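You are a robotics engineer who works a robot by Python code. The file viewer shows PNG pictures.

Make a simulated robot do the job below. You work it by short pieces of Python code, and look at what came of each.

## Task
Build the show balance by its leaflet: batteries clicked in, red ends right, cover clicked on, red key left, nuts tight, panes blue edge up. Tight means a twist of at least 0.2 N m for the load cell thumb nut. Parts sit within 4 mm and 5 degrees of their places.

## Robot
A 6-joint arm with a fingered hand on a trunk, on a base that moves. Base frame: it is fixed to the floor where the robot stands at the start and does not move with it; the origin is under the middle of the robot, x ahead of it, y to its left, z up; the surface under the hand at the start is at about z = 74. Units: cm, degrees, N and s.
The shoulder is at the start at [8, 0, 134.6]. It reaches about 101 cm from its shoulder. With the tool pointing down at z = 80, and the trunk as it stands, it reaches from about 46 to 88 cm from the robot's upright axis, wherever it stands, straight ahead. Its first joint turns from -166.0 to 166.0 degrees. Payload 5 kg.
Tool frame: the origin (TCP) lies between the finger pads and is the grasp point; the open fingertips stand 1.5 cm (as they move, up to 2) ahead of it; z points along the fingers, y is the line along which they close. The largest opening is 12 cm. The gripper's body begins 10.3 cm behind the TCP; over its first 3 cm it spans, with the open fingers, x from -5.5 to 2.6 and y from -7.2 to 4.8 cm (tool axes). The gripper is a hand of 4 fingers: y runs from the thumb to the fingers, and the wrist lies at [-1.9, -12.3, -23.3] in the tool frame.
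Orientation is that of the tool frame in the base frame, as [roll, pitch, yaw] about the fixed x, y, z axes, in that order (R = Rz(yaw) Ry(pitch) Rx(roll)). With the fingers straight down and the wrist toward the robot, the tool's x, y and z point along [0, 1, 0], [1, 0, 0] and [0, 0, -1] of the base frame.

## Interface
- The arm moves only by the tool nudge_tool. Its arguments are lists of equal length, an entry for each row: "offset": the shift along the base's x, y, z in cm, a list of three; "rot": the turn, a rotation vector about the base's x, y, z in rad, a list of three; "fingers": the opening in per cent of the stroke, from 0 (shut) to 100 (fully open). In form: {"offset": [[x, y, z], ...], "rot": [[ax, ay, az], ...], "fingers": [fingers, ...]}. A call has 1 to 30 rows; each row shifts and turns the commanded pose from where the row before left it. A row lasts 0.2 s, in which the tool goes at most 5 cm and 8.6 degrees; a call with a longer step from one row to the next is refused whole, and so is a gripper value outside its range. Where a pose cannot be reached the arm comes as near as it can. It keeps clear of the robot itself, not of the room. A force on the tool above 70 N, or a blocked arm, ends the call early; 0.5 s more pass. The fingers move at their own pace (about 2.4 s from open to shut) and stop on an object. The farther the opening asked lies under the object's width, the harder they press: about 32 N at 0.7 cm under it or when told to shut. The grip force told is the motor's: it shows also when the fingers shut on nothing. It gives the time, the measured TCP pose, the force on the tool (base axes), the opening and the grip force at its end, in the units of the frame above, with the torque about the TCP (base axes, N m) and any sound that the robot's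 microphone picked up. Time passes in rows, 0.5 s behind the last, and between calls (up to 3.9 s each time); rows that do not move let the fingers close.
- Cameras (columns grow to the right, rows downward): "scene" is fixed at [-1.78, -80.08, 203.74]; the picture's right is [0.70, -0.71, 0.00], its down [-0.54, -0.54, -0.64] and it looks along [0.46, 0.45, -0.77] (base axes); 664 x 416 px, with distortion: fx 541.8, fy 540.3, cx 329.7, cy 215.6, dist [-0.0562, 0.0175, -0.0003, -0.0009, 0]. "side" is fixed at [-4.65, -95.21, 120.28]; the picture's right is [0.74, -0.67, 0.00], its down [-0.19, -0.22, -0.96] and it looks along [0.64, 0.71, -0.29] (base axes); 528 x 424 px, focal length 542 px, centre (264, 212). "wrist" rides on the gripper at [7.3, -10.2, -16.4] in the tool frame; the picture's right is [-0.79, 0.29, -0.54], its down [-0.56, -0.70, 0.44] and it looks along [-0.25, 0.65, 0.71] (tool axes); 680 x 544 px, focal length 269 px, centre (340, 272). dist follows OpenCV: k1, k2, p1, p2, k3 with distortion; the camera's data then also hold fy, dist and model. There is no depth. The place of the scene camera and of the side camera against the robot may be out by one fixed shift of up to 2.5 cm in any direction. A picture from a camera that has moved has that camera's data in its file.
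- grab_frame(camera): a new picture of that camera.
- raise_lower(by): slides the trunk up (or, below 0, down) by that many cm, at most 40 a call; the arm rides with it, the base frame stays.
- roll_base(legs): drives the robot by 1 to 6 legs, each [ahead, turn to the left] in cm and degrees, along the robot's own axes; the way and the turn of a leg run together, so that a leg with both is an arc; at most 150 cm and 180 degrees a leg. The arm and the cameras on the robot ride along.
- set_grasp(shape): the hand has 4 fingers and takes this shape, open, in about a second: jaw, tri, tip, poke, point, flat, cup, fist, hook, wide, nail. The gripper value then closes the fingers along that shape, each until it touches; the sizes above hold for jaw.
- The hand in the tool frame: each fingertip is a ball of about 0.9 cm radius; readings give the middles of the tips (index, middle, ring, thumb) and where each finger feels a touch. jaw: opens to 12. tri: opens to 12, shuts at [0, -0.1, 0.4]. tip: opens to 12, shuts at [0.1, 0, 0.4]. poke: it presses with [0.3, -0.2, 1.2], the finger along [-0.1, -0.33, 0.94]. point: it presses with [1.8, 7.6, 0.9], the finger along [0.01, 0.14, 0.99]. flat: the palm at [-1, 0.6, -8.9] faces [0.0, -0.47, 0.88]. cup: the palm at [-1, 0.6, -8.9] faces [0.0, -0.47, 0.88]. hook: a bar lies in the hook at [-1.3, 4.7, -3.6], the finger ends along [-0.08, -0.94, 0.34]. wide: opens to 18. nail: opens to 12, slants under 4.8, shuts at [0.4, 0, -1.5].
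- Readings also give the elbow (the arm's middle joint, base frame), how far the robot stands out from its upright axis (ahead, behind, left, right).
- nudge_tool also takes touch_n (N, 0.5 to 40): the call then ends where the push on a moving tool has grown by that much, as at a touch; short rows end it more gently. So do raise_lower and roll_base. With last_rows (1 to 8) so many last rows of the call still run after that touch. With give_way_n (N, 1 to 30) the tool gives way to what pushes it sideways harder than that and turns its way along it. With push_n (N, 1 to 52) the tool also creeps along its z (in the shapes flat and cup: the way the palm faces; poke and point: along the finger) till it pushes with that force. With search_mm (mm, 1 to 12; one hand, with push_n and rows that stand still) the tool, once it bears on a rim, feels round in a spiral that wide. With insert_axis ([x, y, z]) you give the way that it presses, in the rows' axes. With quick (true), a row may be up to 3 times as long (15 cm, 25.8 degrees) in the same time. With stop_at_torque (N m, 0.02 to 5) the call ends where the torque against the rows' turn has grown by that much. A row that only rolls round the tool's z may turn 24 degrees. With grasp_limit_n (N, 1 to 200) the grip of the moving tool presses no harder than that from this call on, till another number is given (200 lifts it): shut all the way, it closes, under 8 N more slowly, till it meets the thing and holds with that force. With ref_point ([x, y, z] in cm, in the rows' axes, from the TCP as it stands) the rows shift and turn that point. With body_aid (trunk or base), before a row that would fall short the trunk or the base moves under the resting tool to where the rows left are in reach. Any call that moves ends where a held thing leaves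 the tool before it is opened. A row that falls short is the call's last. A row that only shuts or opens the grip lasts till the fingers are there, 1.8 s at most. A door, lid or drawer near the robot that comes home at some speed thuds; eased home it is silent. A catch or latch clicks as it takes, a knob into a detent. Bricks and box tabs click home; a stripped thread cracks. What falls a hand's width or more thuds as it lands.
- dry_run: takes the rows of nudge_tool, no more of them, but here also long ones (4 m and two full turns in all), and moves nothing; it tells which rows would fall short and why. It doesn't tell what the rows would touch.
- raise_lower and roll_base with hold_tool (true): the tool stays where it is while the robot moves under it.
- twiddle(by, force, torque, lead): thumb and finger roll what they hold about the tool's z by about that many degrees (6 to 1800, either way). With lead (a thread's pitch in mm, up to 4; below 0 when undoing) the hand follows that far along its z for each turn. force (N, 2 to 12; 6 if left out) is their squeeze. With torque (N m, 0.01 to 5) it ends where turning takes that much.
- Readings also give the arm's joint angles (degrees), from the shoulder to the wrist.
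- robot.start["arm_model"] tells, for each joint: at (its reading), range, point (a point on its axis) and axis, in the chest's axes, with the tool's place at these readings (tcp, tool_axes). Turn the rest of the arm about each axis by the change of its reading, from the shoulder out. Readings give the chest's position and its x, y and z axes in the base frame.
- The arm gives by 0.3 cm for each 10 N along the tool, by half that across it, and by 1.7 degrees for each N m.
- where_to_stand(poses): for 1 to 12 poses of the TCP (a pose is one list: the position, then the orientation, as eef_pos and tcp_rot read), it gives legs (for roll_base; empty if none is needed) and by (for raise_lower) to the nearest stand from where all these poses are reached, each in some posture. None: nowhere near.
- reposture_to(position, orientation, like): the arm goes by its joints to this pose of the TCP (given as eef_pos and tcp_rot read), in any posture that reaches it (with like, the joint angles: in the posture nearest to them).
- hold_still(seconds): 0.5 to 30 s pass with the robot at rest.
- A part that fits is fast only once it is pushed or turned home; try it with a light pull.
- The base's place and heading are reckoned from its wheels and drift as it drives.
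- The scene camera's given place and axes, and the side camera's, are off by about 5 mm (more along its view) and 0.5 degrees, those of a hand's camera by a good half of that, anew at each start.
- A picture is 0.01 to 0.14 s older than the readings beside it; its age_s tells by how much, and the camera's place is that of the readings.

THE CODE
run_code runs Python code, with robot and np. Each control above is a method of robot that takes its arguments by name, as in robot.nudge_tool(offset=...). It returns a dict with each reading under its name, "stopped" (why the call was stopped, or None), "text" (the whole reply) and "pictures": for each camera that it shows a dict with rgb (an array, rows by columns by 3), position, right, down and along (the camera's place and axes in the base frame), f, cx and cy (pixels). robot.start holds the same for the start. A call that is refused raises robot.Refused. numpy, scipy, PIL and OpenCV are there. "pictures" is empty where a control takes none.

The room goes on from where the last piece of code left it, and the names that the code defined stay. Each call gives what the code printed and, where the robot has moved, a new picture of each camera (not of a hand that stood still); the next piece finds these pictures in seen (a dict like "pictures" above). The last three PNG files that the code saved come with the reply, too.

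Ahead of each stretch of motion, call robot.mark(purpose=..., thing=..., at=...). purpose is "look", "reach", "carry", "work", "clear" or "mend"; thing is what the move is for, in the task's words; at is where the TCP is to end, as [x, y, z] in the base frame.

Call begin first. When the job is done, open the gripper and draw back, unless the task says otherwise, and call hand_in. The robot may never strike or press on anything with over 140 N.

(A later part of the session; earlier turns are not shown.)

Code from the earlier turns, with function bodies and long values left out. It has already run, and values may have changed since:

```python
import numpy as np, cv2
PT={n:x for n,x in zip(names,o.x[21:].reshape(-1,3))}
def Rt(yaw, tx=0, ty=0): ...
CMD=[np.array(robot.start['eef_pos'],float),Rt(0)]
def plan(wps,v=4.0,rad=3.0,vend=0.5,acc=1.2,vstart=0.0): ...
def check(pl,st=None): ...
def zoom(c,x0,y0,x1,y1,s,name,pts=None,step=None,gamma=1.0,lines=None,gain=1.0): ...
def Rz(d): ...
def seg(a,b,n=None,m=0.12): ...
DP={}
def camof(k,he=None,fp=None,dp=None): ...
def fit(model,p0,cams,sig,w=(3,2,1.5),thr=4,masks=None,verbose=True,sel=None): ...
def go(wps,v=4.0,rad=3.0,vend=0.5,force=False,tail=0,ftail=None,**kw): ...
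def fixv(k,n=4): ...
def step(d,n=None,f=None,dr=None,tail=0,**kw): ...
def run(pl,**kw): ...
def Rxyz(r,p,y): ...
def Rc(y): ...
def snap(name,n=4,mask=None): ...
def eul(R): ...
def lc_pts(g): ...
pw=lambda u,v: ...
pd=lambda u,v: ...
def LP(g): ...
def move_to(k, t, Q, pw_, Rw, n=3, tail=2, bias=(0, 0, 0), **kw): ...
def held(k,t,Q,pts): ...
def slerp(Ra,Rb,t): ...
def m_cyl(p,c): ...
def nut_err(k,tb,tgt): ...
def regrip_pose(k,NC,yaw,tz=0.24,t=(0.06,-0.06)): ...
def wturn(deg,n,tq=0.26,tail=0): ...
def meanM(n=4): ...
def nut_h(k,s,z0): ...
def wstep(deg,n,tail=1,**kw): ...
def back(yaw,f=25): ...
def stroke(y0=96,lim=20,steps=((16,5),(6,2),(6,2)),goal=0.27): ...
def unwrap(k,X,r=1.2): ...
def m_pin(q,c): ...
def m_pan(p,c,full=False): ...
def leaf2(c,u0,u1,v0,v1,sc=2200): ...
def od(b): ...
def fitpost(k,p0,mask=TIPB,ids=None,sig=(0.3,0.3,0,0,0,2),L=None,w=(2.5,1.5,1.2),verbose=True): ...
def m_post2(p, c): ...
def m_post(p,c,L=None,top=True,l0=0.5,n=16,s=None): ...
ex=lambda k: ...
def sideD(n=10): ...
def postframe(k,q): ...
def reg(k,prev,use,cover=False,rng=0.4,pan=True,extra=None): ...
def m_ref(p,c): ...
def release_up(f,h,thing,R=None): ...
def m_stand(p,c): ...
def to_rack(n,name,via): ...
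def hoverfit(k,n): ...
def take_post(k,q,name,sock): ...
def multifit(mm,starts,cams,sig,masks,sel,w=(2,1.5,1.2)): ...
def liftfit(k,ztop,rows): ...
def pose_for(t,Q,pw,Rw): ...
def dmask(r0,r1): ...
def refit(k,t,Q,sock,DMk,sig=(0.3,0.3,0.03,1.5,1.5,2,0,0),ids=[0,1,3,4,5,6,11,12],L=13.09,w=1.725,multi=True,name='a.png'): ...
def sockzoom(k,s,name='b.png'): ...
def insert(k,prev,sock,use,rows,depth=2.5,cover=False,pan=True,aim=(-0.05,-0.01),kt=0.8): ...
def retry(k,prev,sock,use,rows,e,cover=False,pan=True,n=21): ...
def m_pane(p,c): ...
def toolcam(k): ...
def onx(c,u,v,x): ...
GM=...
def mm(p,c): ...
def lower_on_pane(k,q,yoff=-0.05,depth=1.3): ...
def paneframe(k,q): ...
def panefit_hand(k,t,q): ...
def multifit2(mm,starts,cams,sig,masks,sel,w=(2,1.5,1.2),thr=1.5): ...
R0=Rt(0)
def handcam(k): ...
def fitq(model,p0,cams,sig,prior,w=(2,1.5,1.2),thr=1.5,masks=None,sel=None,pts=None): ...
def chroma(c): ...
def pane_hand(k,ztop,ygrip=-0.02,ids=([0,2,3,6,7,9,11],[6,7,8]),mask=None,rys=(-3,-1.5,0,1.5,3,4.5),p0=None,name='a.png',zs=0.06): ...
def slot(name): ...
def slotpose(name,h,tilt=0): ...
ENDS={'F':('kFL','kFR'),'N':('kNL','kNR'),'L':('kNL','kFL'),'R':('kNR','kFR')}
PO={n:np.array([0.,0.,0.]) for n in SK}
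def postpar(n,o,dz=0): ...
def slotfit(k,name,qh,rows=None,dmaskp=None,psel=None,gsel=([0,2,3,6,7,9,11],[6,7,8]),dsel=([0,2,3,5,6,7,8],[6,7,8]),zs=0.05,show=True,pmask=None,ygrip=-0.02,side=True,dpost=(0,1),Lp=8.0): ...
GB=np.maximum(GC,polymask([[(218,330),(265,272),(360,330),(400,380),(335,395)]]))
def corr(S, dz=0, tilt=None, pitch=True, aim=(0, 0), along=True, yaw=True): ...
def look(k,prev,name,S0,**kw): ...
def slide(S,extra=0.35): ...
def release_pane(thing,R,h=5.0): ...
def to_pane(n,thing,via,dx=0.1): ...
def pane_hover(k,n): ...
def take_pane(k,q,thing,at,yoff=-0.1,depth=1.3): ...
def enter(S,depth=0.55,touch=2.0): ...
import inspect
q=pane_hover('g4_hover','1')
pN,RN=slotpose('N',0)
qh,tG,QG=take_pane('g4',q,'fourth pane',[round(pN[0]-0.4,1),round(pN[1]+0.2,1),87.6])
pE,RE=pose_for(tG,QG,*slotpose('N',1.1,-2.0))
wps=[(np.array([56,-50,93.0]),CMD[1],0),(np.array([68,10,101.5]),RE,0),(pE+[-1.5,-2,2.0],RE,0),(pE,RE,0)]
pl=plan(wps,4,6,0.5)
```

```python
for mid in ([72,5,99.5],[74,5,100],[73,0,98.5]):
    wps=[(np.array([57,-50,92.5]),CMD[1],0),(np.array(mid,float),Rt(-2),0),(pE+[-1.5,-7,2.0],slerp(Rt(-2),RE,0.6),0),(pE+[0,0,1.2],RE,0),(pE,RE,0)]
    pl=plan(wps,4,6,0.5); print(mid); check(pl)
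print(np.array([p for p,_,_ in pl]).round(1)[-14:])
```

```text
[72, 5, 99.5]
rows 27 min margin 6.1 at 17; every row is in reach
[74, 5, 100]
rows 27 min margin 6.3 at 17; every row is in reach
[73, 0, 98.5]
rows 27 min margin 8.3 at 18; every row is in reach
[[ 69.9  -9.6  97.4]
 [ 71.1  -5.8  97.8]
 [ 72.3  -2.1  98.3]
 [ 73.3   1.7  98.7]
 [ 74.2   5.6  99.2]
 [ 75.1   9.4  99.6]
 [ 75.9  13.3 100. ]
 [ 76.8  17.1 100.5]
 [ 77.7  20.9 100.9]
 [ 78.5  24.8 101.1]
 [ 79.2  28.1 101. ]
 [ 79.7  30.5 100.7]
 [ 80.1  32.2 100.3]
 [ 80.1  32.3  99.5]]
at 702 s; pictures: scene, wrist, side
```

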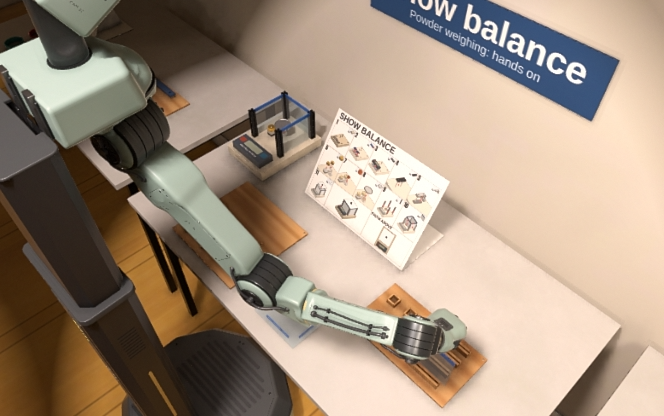

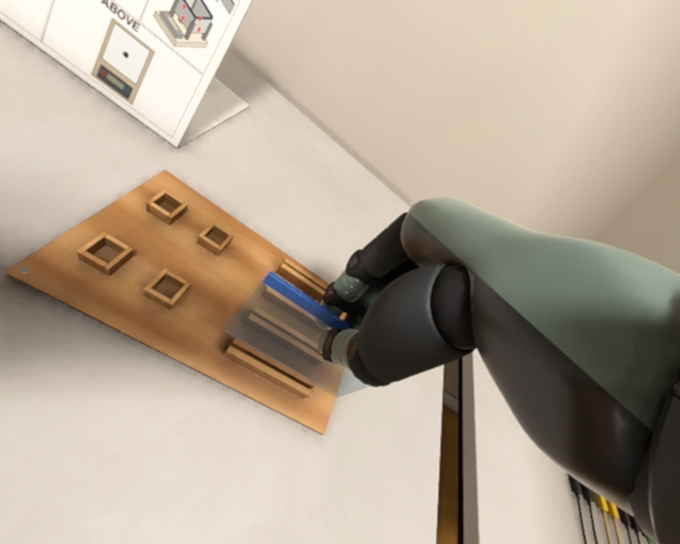

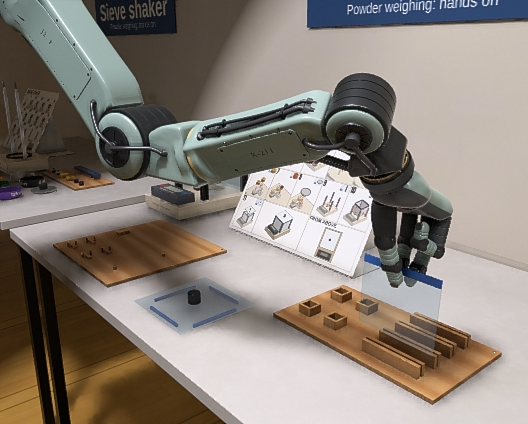

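```python
r=go(wps,v=4,rad=6,tail=2); print(r['fingertips'])
snap('g4_over',n=10,mask=GB)
qh,tG,QG=pane_hand('g4_over',qh[2],p0=qh,rys=(-1.2,-0.6,0,0.6,1.2),name='b.png')
print([k for k in DP if k.startswith('g1')], DP['g1_over'] if 'g1_over' in DP else None)
c=reg('g4_over','g1_over',(),cover=True,rng=0.5)
S=slotfit('g4_over','N',qh)
```

```text
rows 29 min margin 8.3 at 18; every row is in reach
t 708.3 pos [80.1, 32.28, 99.36] yaw -1.6 z [ 0.062 -0.037 -0.997] F [1.3, 0.0, -0.3] M [0.0, 0.05, 0.02] w 0.03 g 12.0 stop None
   >> mean force: [0.56, -0.04, -0.29]
   >> touch: [[1.07, 0.17, 0.47], [-1.21, 0.14, 0.4], -, [-0.08, -0.1, 0.41]]
   >> joints allow a turn about the tool's z of: [50.0, -120.0]
   cmd [80.13 32.34 99.45] err [-0.03 -0.06 -0.09]
[[1.11, 0.79, 0.37], [-1.25, 0.78, 0.47], [-3.31, -0.55, -7.81], [0.02, -0.86, 0.33]]
pane in hand [ 0.08 -0.05  1.39 -0.5   3.54 -1.68] sd [0.03 0.01 0.04 0.12 0.13 0.17] score 67 bottom in tool [-0.12 -0.59  9.39]
['g1_over', 'g1_near', 'g1_in', 'g1_down'] [ 0.42767801 -0.28639774  0.00321567 -0.0046503  -0.00148654 -0.00531523]
loc g4_over [ 0.371 -0.099 -0.051] [-0.3  -0.22 -0.34] sd [0.043 0.036 0.033] n 158 med 0.14
kNL corner: across 0.106  along -0.129  height 0.73 | post top off [ 0.02  0.02 -0.78]
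kNR corner: across -0.040  along -0.064  height 1.34 | post top off [ 0.01 -0.03 -0.02]
pane in hand [ 0.09 -0.05  1.38 -0.5   3.59 -1.69] dz 0.01 side [-0.01  0.06] sd pitch 0.12 tilt/pitch/yaw to slot [-2.7  -0.29 -0.71]
at 708 s; pictures: scene, wrist, side, b.png, a.png
```

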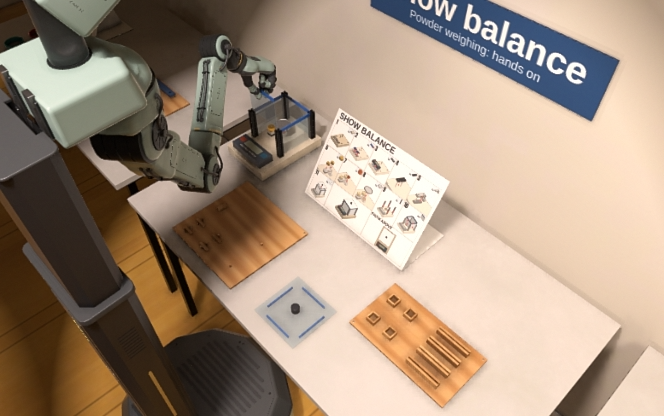

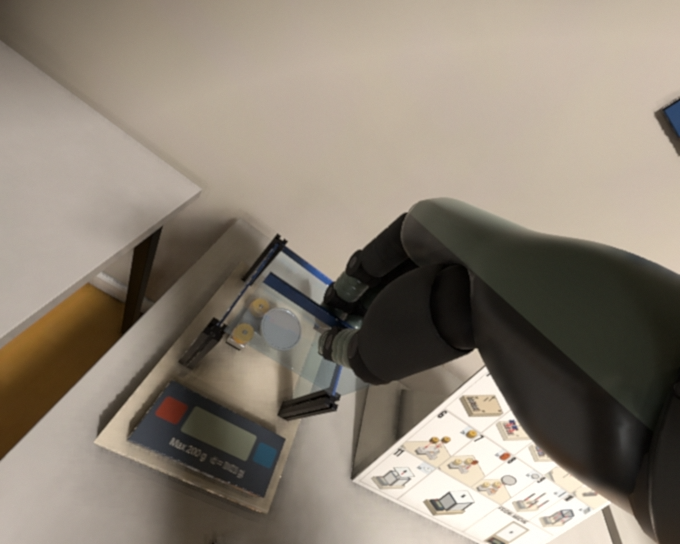

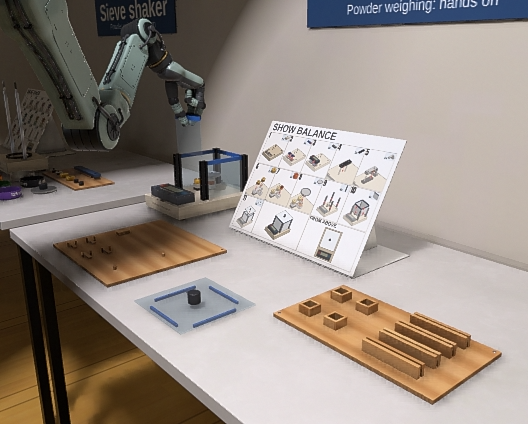

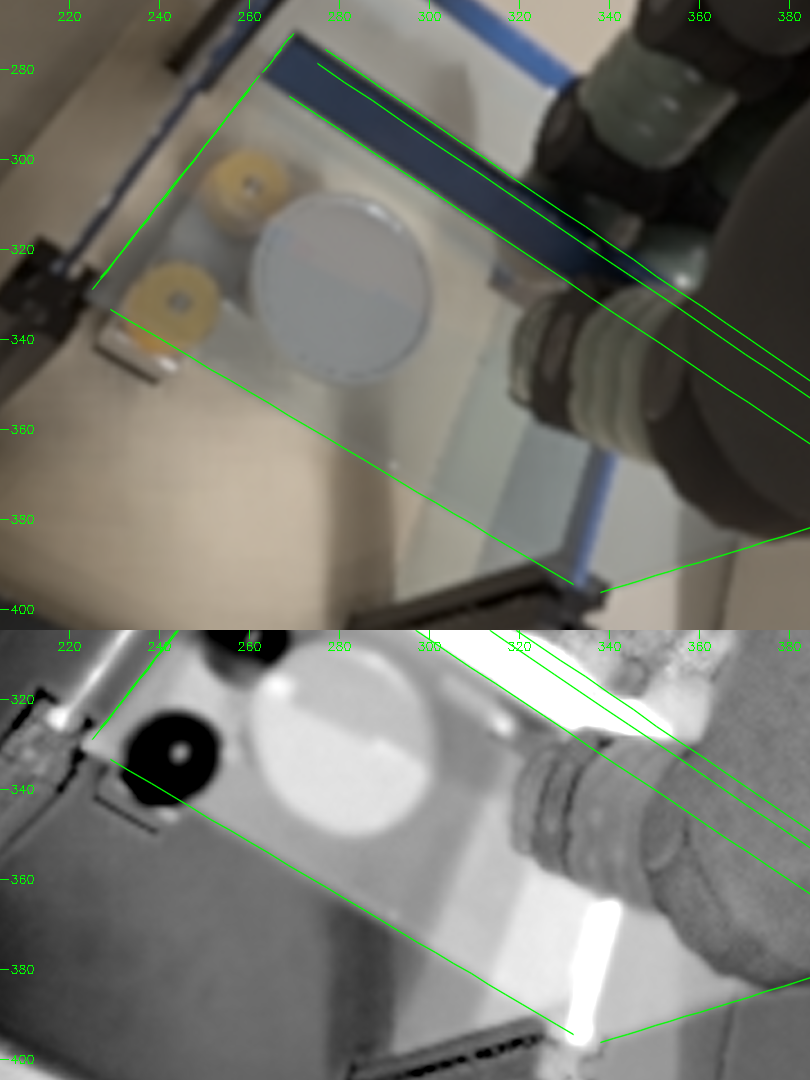

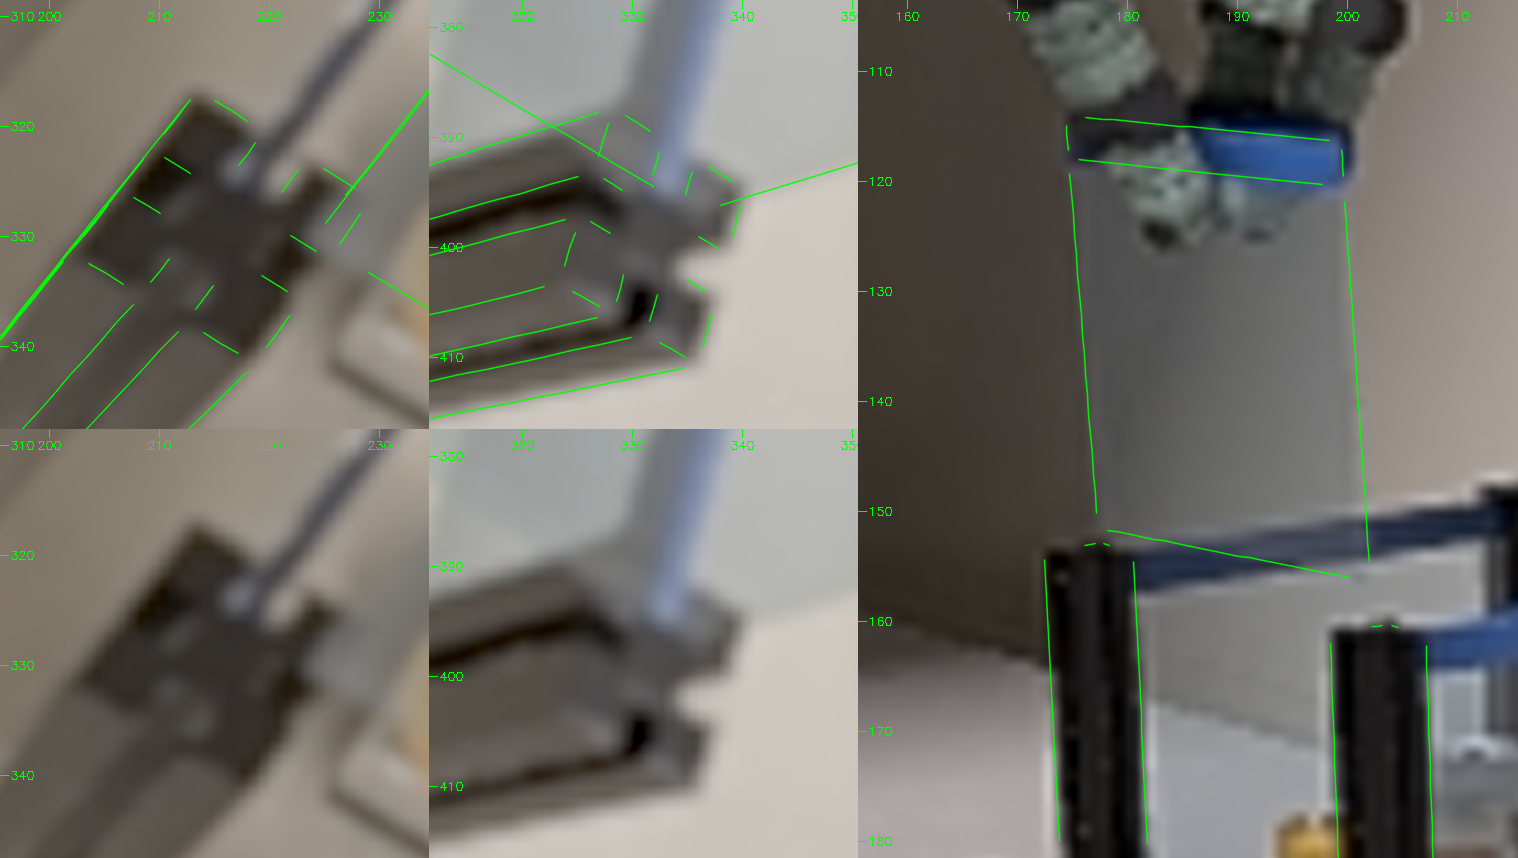

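```python
dp,w=corr(S,dz=0.48-S['d'][:,2].mean(),tilt=-2.2); r=run(step(dp,n=4,dr=w,tail=1)); print(r['fingertips'])
S=look('g4_near','g4_over','N',S,cover=True)
```

```text
shift [ 0.01   0.013 -0.549] turn [0.51 0.26 0.64]
t 709.5 pos [80.32, 32.42, 98.85] yaw -0.6 z [ 0.061 -0.023 -0.998] F [0.3, 0.3, 0.3] M [0.0, -0.02, -0.01] w 0.03 g 12.1 stop None
   >> touch: [[1.05, 0.26, 0.39], [-1.21, 0.04, 0.47], -, [-0.15, -0.14, 0.42]]
   >> joints allow a turn about the tool's z of: [50.0, -120.0]
   cmd [80.14 32.35 98.9 ] err [ 0.18  0.07 -0.05]
[[1.11, 0.79, 0.37], [-1.25, 0.78, 0.47], [-3.31, -0.55, -7.81], [0.02, -0.86, 0.33]]
loc g4_near [ 0.373 -0.048  0.067] [-0.32 -0.22 -0.13] sd [0.036 0.035 0.034] n 161 med 0.13
pane in hand [ 0.09 -0.05  1.39 -0.47  3.56 -1.6 ] sd [0.03 0.01 0.05 0.12 0.13 0.18] score 68 bottom in tool [-0.12 -0.59  9.39]
kNL corner: across -0.019  along 0.076  height 0.34 | post top off [ 0.05  0.03 -0.21]
kNR corner: across 0.045  along 0.142  height 0.79 | post top off [ 0.04 -0.03  0.23]
pane in hand [ 0.09 -0.05  1.38 -0.49  3.58 -1.63] dz -0.03 side [-0.02  0.02] sd pitch 0.12 tilt/pitch/yaw to slot [-1.99 -0.18  0.27]
at 710 s; pictures: scene, wrist, side, a.png
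```

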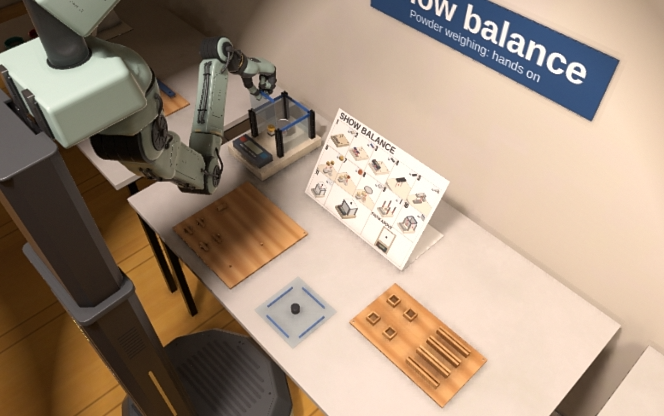

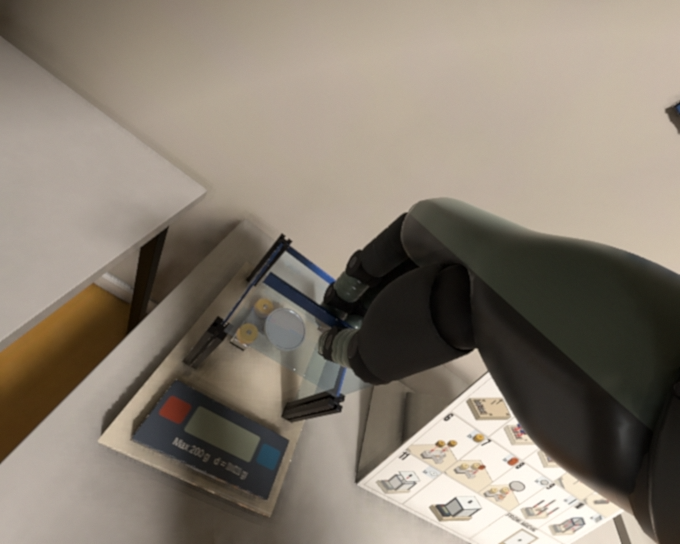

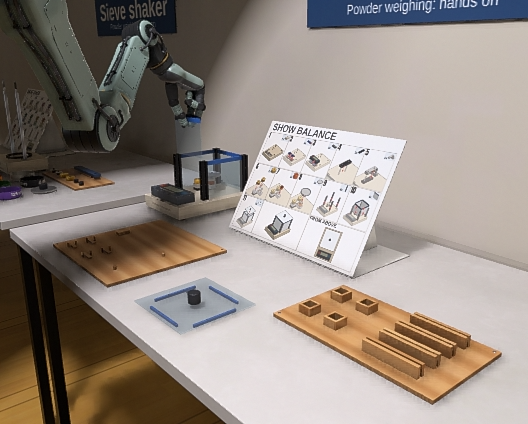

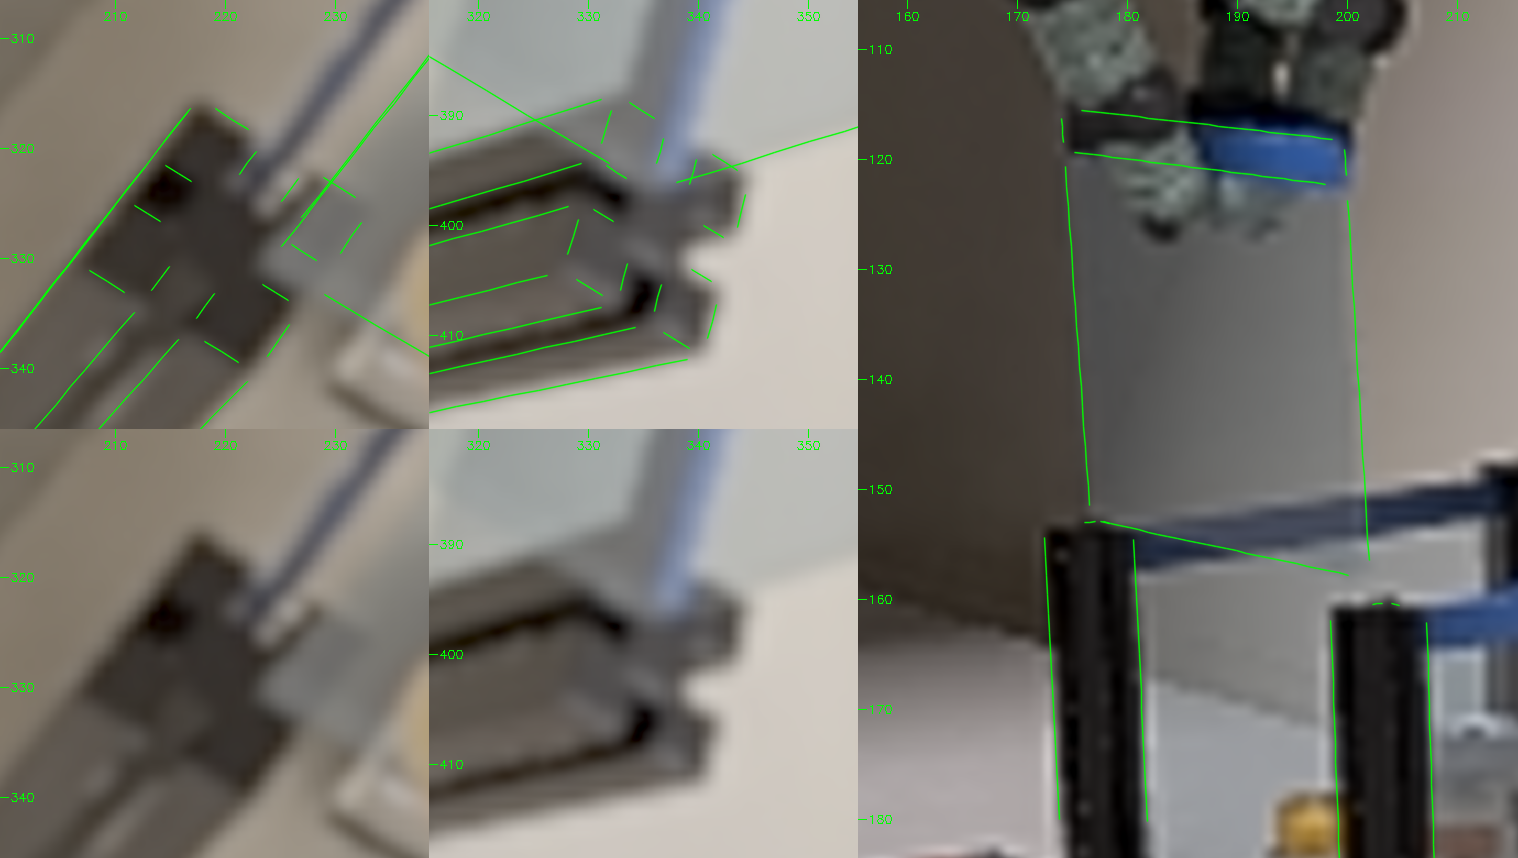

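```python
r=enter(S); print(r['fingertips'])
S=look('g4_in','g4_near','N',S,cover=True)
```

```text
shift [-0.016 -0.108 -0.05 ] turn [ 0.    0.   -0.28]
t 712.6 pos [80.2, 32.16, 97.6] yaw -0.7 z [ 0.061 -0.025 -0.998] F [0.2, -0.1, -1.4] M [0.0, 0.0, 0.01] w 0.03 g 12.2 stop None
   >> touch: [[1.1, 0.18, 0.47], [-1.2, 0.13, 0.36], -, [-0.04, -0.09, 0.37]]
   >> joints allow a turn about the tool's z of: [50.0, -130.0]
   cmd [80.13 32.24 97.55] err [ 0.07 -0.08  0.05]
[[1.11, 0.79, 0.37], [-1.25, 0.78, 0.47], [-3.31, -0.55, -7.81], [0.02, -0.86, 0.33]]
loc g4_in [ 0.507 -0.041 -0.077] [-0.22  0.34 -0.19] sd [0.028 0.036 0.028] n 170 med 0.14
pane in hand [ 0.06 -0.06  1.39 -0.15  3.44 -1.64] sd [0.03 0.01 0.05 0.13 0.14 0.19] score 63 bottom in tool [-0.07 -0.58  9.39]
kNL corner: across 0.001  along 0.030  height -0.93 | post top off [ 0.09  0.04 -0.38]
kNR corner: across 0.057  along 0.083  height -0.56 | post top off [ 0.08 -0.01  0.42]
pane in hand [ 0.03 -0.05  1.43 -0.11  3.35 -1.68] dz -0.05 side [-0.05 -0.01] sd pitch 0.12 tilt/pitch/yaw to slot [-1.61  0.09  0.2 ]
at 713 s; pictures: scene, wrist, side, a.png
```

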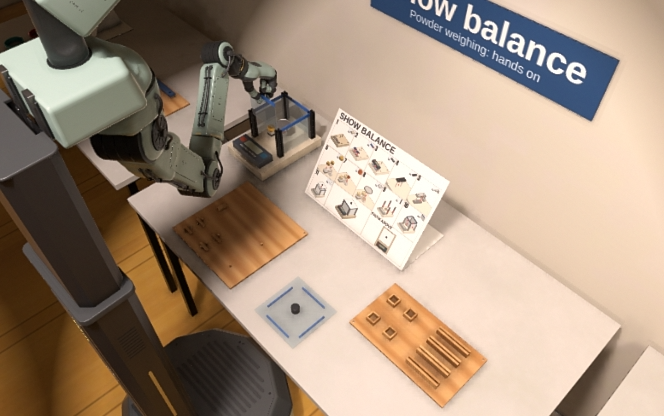

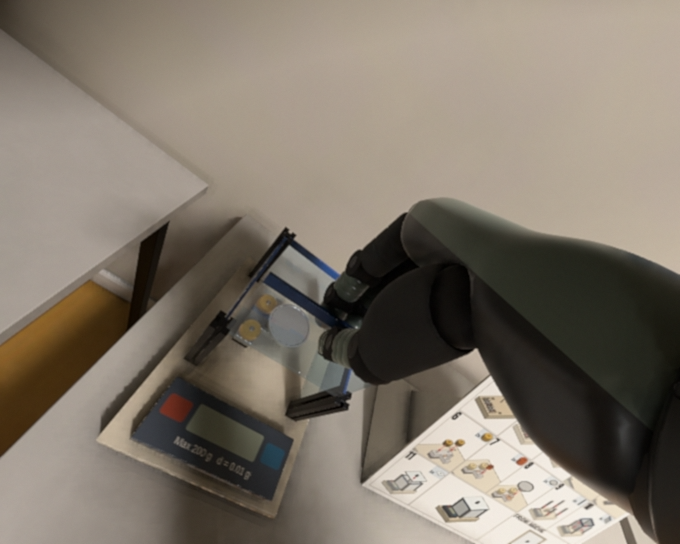

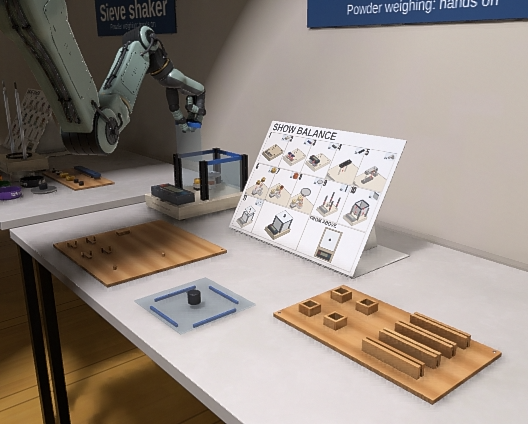

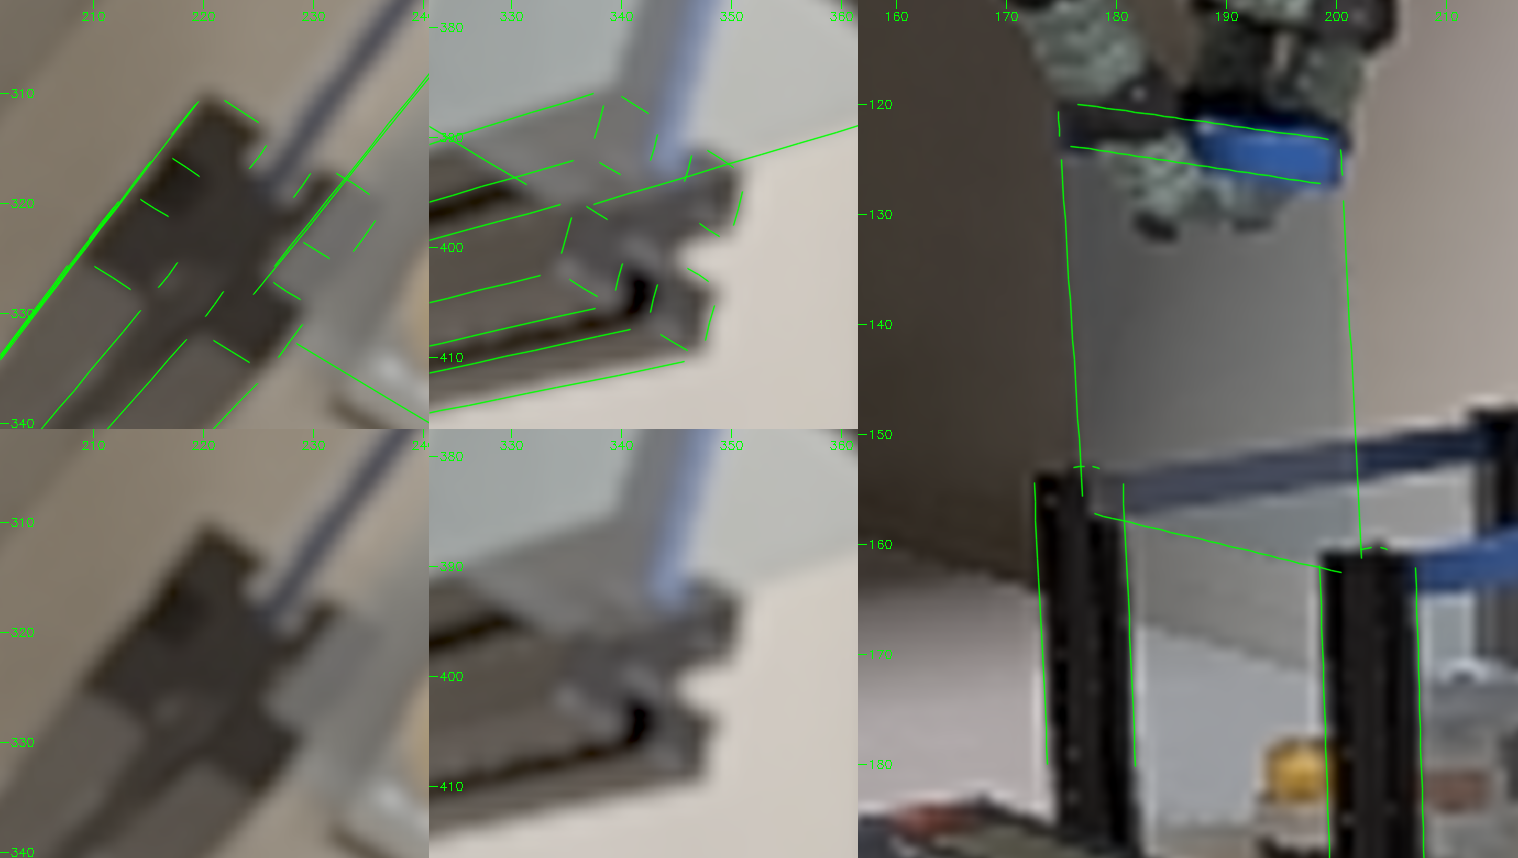

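```python
print(r['elbow'])
r=slide(S); print(r['fingertips'],r['elbow'])
```

```text
[43.01, 13.08, 102.29]
shift [-0.058 -0.318 -1.195] turn [ 1.61 -0.17 -0.25]
rows 29 to go 8.9
t 719.0 pos [80.04, 31.99, 87.36] yaw -1.3 z [ 0.061  0.    -0.998] F [0.0, 2.0, 1.0] M [0.02, 0.0, -0.02] w 0.03 g 11.7 stop stopped in row 29: the force on the tool changed by as much as was asked; the commanded pose now lies on the row's line, as far along as the tool got
   >> touch: [[1.11, 0.22, 0.41], [-1.17, 0.09, 0.44], -, [-0.15, -0.1, 0.4]]
   >> joints allow a turn about the tool's z of: [100.0, -150.0]
   >> stopped in row 29: the force on the tool changed by as much as was asked; the commanded pose now lies on the row's line, as far along as the tool got
[[1.11, 0.79, 0.37], [-1.25, 0.78, 0.47], [-3.31, -0.55, -7.81], [0.02, -0.86, 0.33]] [40.01, 10.8, 99.96]
at 719 s; pictures: scene, wrist, side
```

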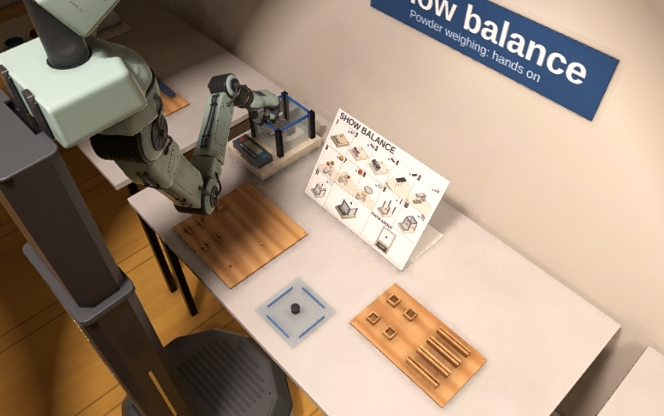

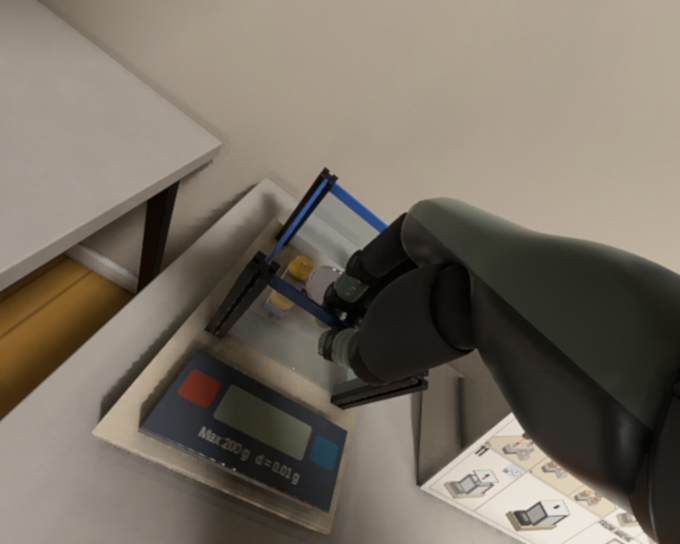

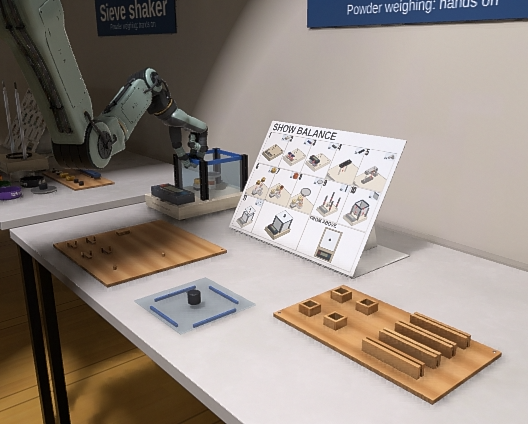

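```python
r=release_pane('fourth pane',Rt(-2,0,-1.5),h=5.2)
snap('g4_rel',mask=GM); c=reg('g4_rel','g4_in',(),cover=True,rng=0.5)
zoom(camof('g4_rel'),170,170,450,440,4,'a.png',gamma=0.7)
cD=sideD(30); zoom(cD,128,268,262,342,10,'b.png',gamma=0.9)
print({k:np.round(v,2) for k,v in PT.items() if 'lid' in k.lower() or 'knob' in k.lower()})
```

```text
t 721.9 pos [80.28, 31.7, 92.74] yaw -1.8 z [ 0.026 -0.001 -1.   ] F [0.6, 0.2, -0.6] M [0.01, -0.05, 0.0] w 2.0 g 0.0 stop None
   >> joints allow a turn about the tool's z of: [60.0, -160.0]
   cmd [80.02 31.92 92.61] err [ 0.26 -0.22  0.13]
loc g4_rel [ 0.357 -0.232 -0.074] [-0.4  -0.14 -0.18] sd [0.017 0.027 0.02 ] n 195 med 0.15
{'lidFL': array([ 52.61, -12.88,  75.01]), 'lidFR': array([ 52.17, -28.74,  75.09]), 'lidNR': array([ 36.39, -28.29,  74.98]), 'lidNL': array([ 36.84, -12.47,  75.08])}
at 722 s; pictures: scene, wrist, side, a.png, b.png
```

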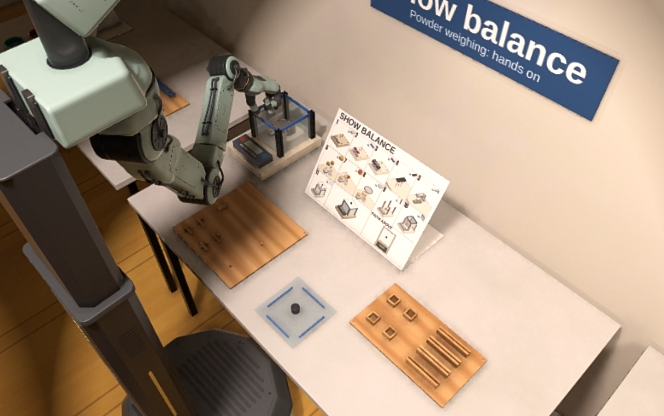

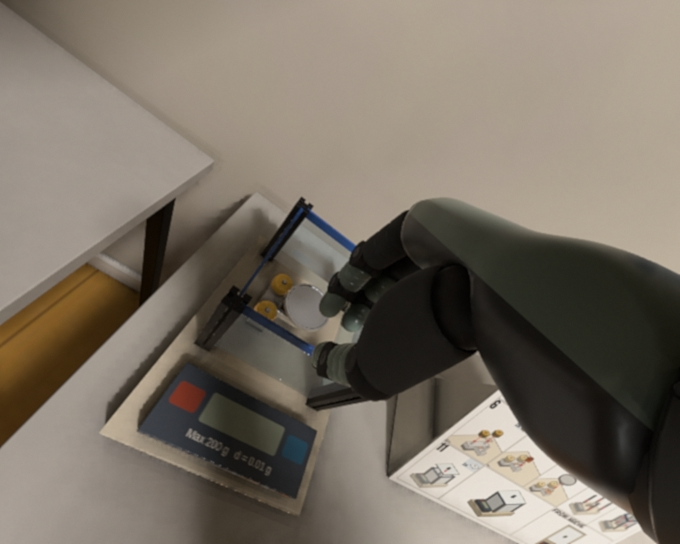

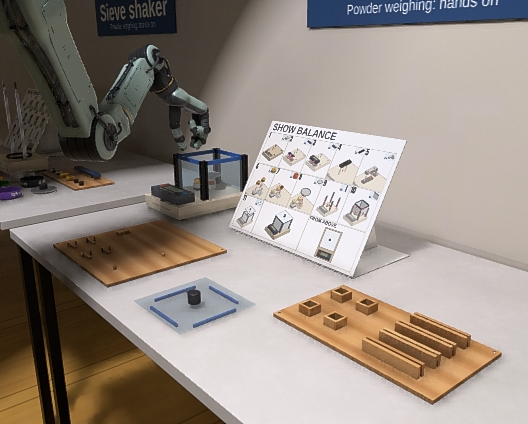

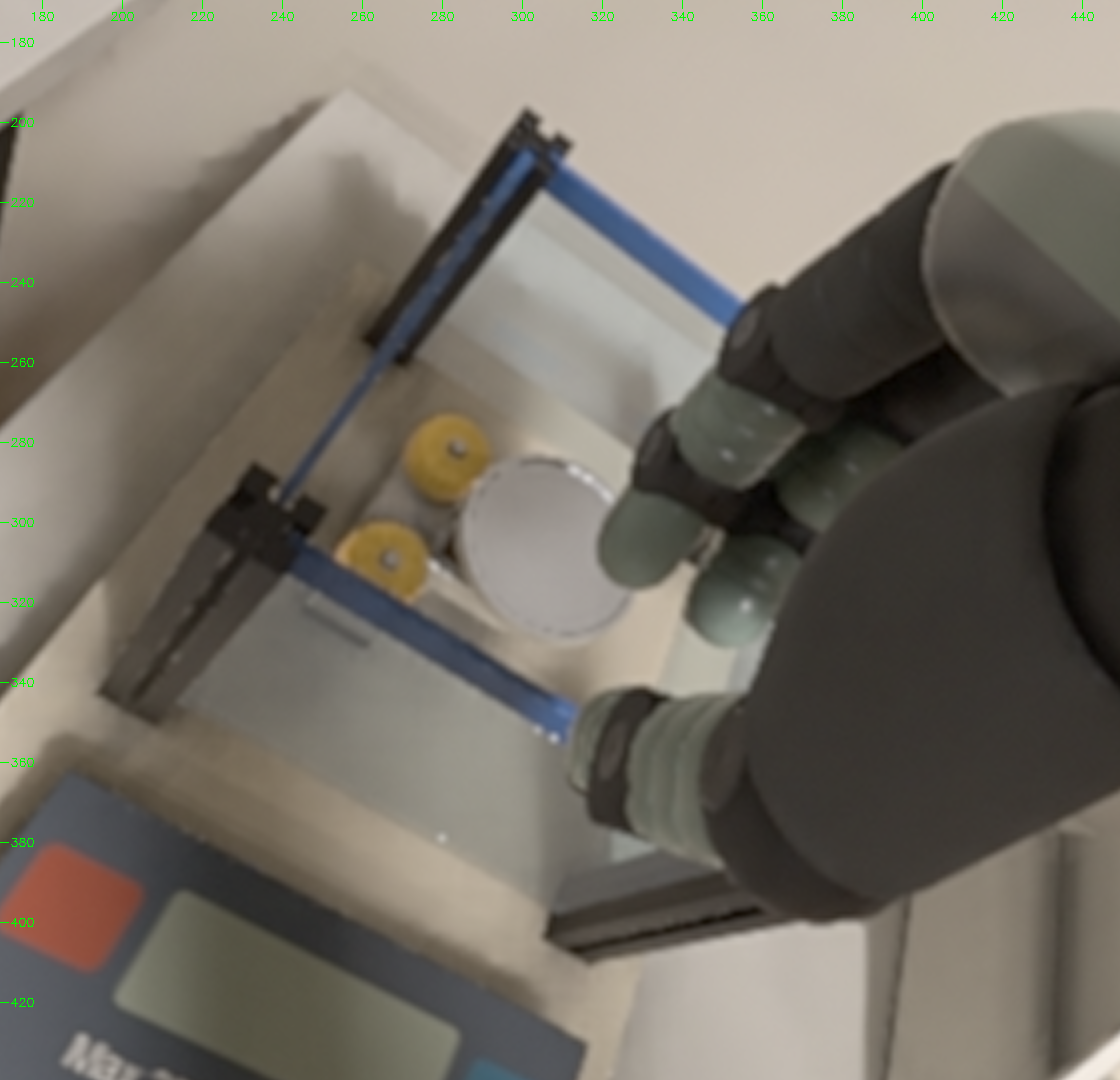

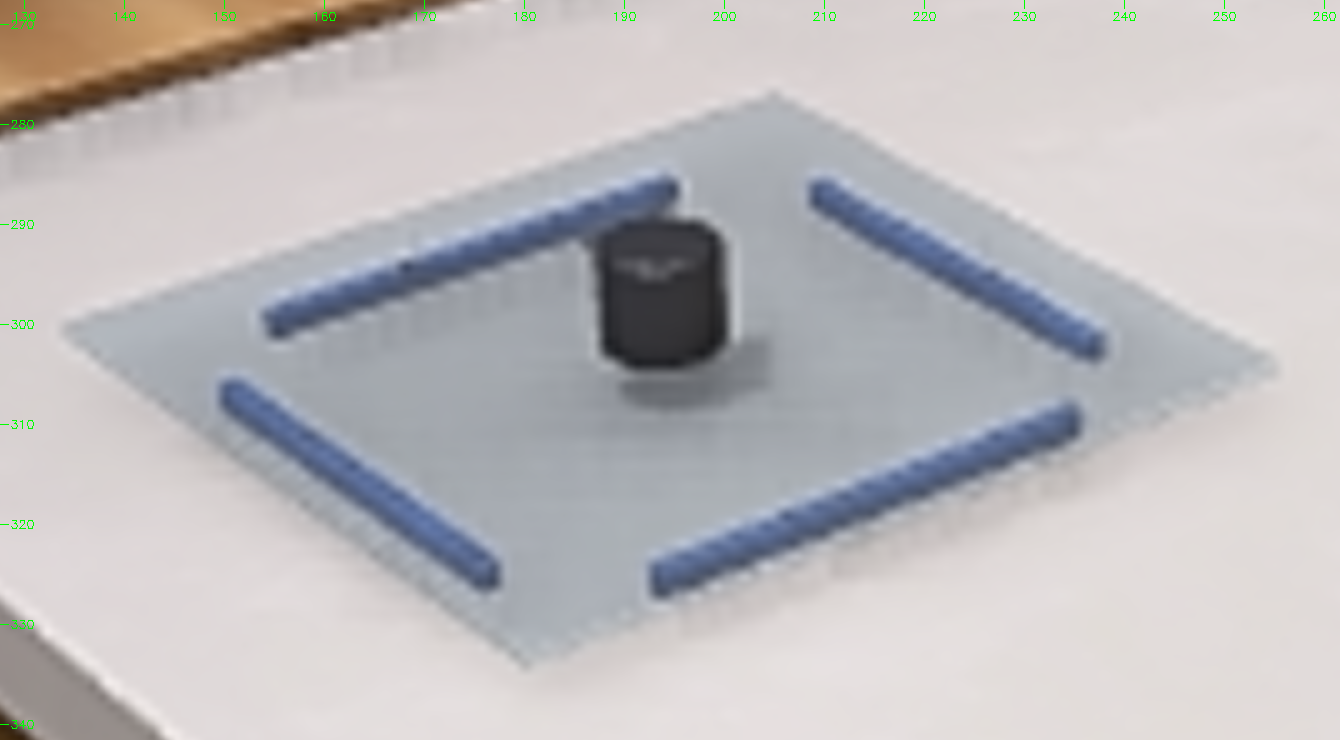

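```python
def boxsil(c,R,o,ctr,half,n):
    # silhouette edges of a box (centre ctr, half sizes, in lid axes)
    cl=(c['position']-o)@R-ctr; out=[]
    vis=lambda ax,s: s*cl[ax]>half[ax]
    for ax in range(3):
        b,d=[i for i in range(3) if i!=ax]
        for sb in(1,-1):
            for sd in(1,-1):
                if vis(b,sb)!=vis(d,sd):
                    A=np.array(ctr,float); A[b]+=sb*half[b]; A[d]+=sd*half[d]; B=A.copy(); A[ax]-=half[ax]; B[ax]+=half[ax]
                    out.append((ax,seg(A,B,n if half[ax]>2 else 3,0.05 if half[ax]>2 else 0.3)))
    return out
def m_lid(p,c):
    x,y,z,rx,ry,yaw,W,T,a,Lr,wr,hr,r,H=p; R=Rxyz(rx,ry,yaw); o=np.array([x,y,z]); cl=(c['position']-o)@R; w=W/2; Ls=[]
    for ax,s in((0,1),(0,-1),(1,1),(1,-1)):      # 0..3 plate outline
        zz=-T if s*cl[ax]>w else 0; A=np.array([0,0,zz],float); A[ax]=s*w; B=A.copy(); A[1-ax]=-w; B[1-ax]=w; Ls.append(seg(A,B,24,0.03))
    for ax,s in((0,1),(0,-1),(1,1),(1,-1)):      # 4..19 ribs: two long edges, two ends
        d=cl[ax]-s*a
        for e in(1,-1):
            zz=-T-hr if e*d>wr/2 else -T; A=np.array([0,0,zz],float); A[ax]=s*a+e*wr/2; B=A.copy(); A[1-ax]=-Lr/2; B[1-ax]=Lr/2; Ls.append(seg(A,B,14,0.08))
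        for e in(1,-1):
            zz=-T-hr if e*cl[1-ax]>Lr/2 else -T; A=np.array([0,0,zz],float); A[1-ax]=e*Lr/2; B=A.copy(); A[ax]=s*a-wr/2; B[ax]=s*a+wr/2; Ls.append(seg(A,B,3,0.3))
    Ls=[l@R.T+o for l in Ls]
    k=m_cyl(np.r_[o+R@[0,0,H],eul(R@Rz(-yaw))[:2],r,H,0.3],c)    # 20 far rim, 21 near rim, 22 foot, 23,24 sides
    return Ls+[k[0],k[1],k[2],k[4],k[5]]
LSEL=[i for i in range(25) if i!=21]
cD=fixv('D',30); cS=fixv('S',30)
l0=np.array([44.5,-20.6,75.05,0,0,-1.5,15.9,0.25,6.3,9.0,0.4,0.5,1.1,2.0])
sg=[0.5,0.5,0.3,0,0,1,0.3,0.05,0.3,1,0.2,0.2,0.2,0.3]
lD=fit(m_lid,l0,[cD,cS],sg,w=(3,2,1.5,1.2),thr=3,sel=[LSEL,LSEL])
zoom(cD,128,268,262,342,10,'a.png',gamma=0.9,lines=m_lid(lD,cD)); zoom(cS,250,270,345,352,10,'b.png',lines=m_lid(lD,cS))
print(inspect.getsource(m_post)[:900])
```

```text
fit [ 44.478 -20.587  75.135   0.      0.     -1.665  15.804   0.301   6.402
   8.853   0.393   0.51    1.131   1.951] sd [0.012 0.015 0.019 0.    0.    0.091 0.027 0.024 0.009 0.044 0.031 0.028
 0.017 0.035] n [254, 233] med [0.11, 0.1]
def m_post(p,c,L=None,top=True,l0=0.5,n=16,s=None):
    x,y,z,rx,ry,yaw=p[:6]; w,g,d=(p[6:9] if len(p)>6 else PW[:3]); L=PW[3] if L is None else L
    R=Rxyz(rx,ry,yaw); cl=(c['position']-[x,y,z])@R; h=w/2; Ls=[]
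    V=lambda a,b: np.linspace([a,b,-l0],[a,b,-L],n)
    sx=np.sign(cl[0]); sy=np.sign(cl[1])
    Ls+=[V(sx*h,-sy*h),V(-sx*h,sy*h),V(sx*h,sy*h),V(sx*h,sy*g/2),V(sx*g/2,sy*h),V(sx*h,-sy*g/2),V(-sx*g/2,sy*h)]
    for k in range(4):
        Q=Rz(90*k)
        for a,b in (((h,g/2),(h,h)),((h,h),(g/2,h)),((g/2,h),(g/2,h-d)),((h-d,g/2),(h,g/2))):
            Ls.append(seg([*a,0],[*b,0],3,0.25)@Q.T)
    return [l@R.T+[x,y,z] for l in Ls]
at 722 s; pictures: a.png, b.png
```

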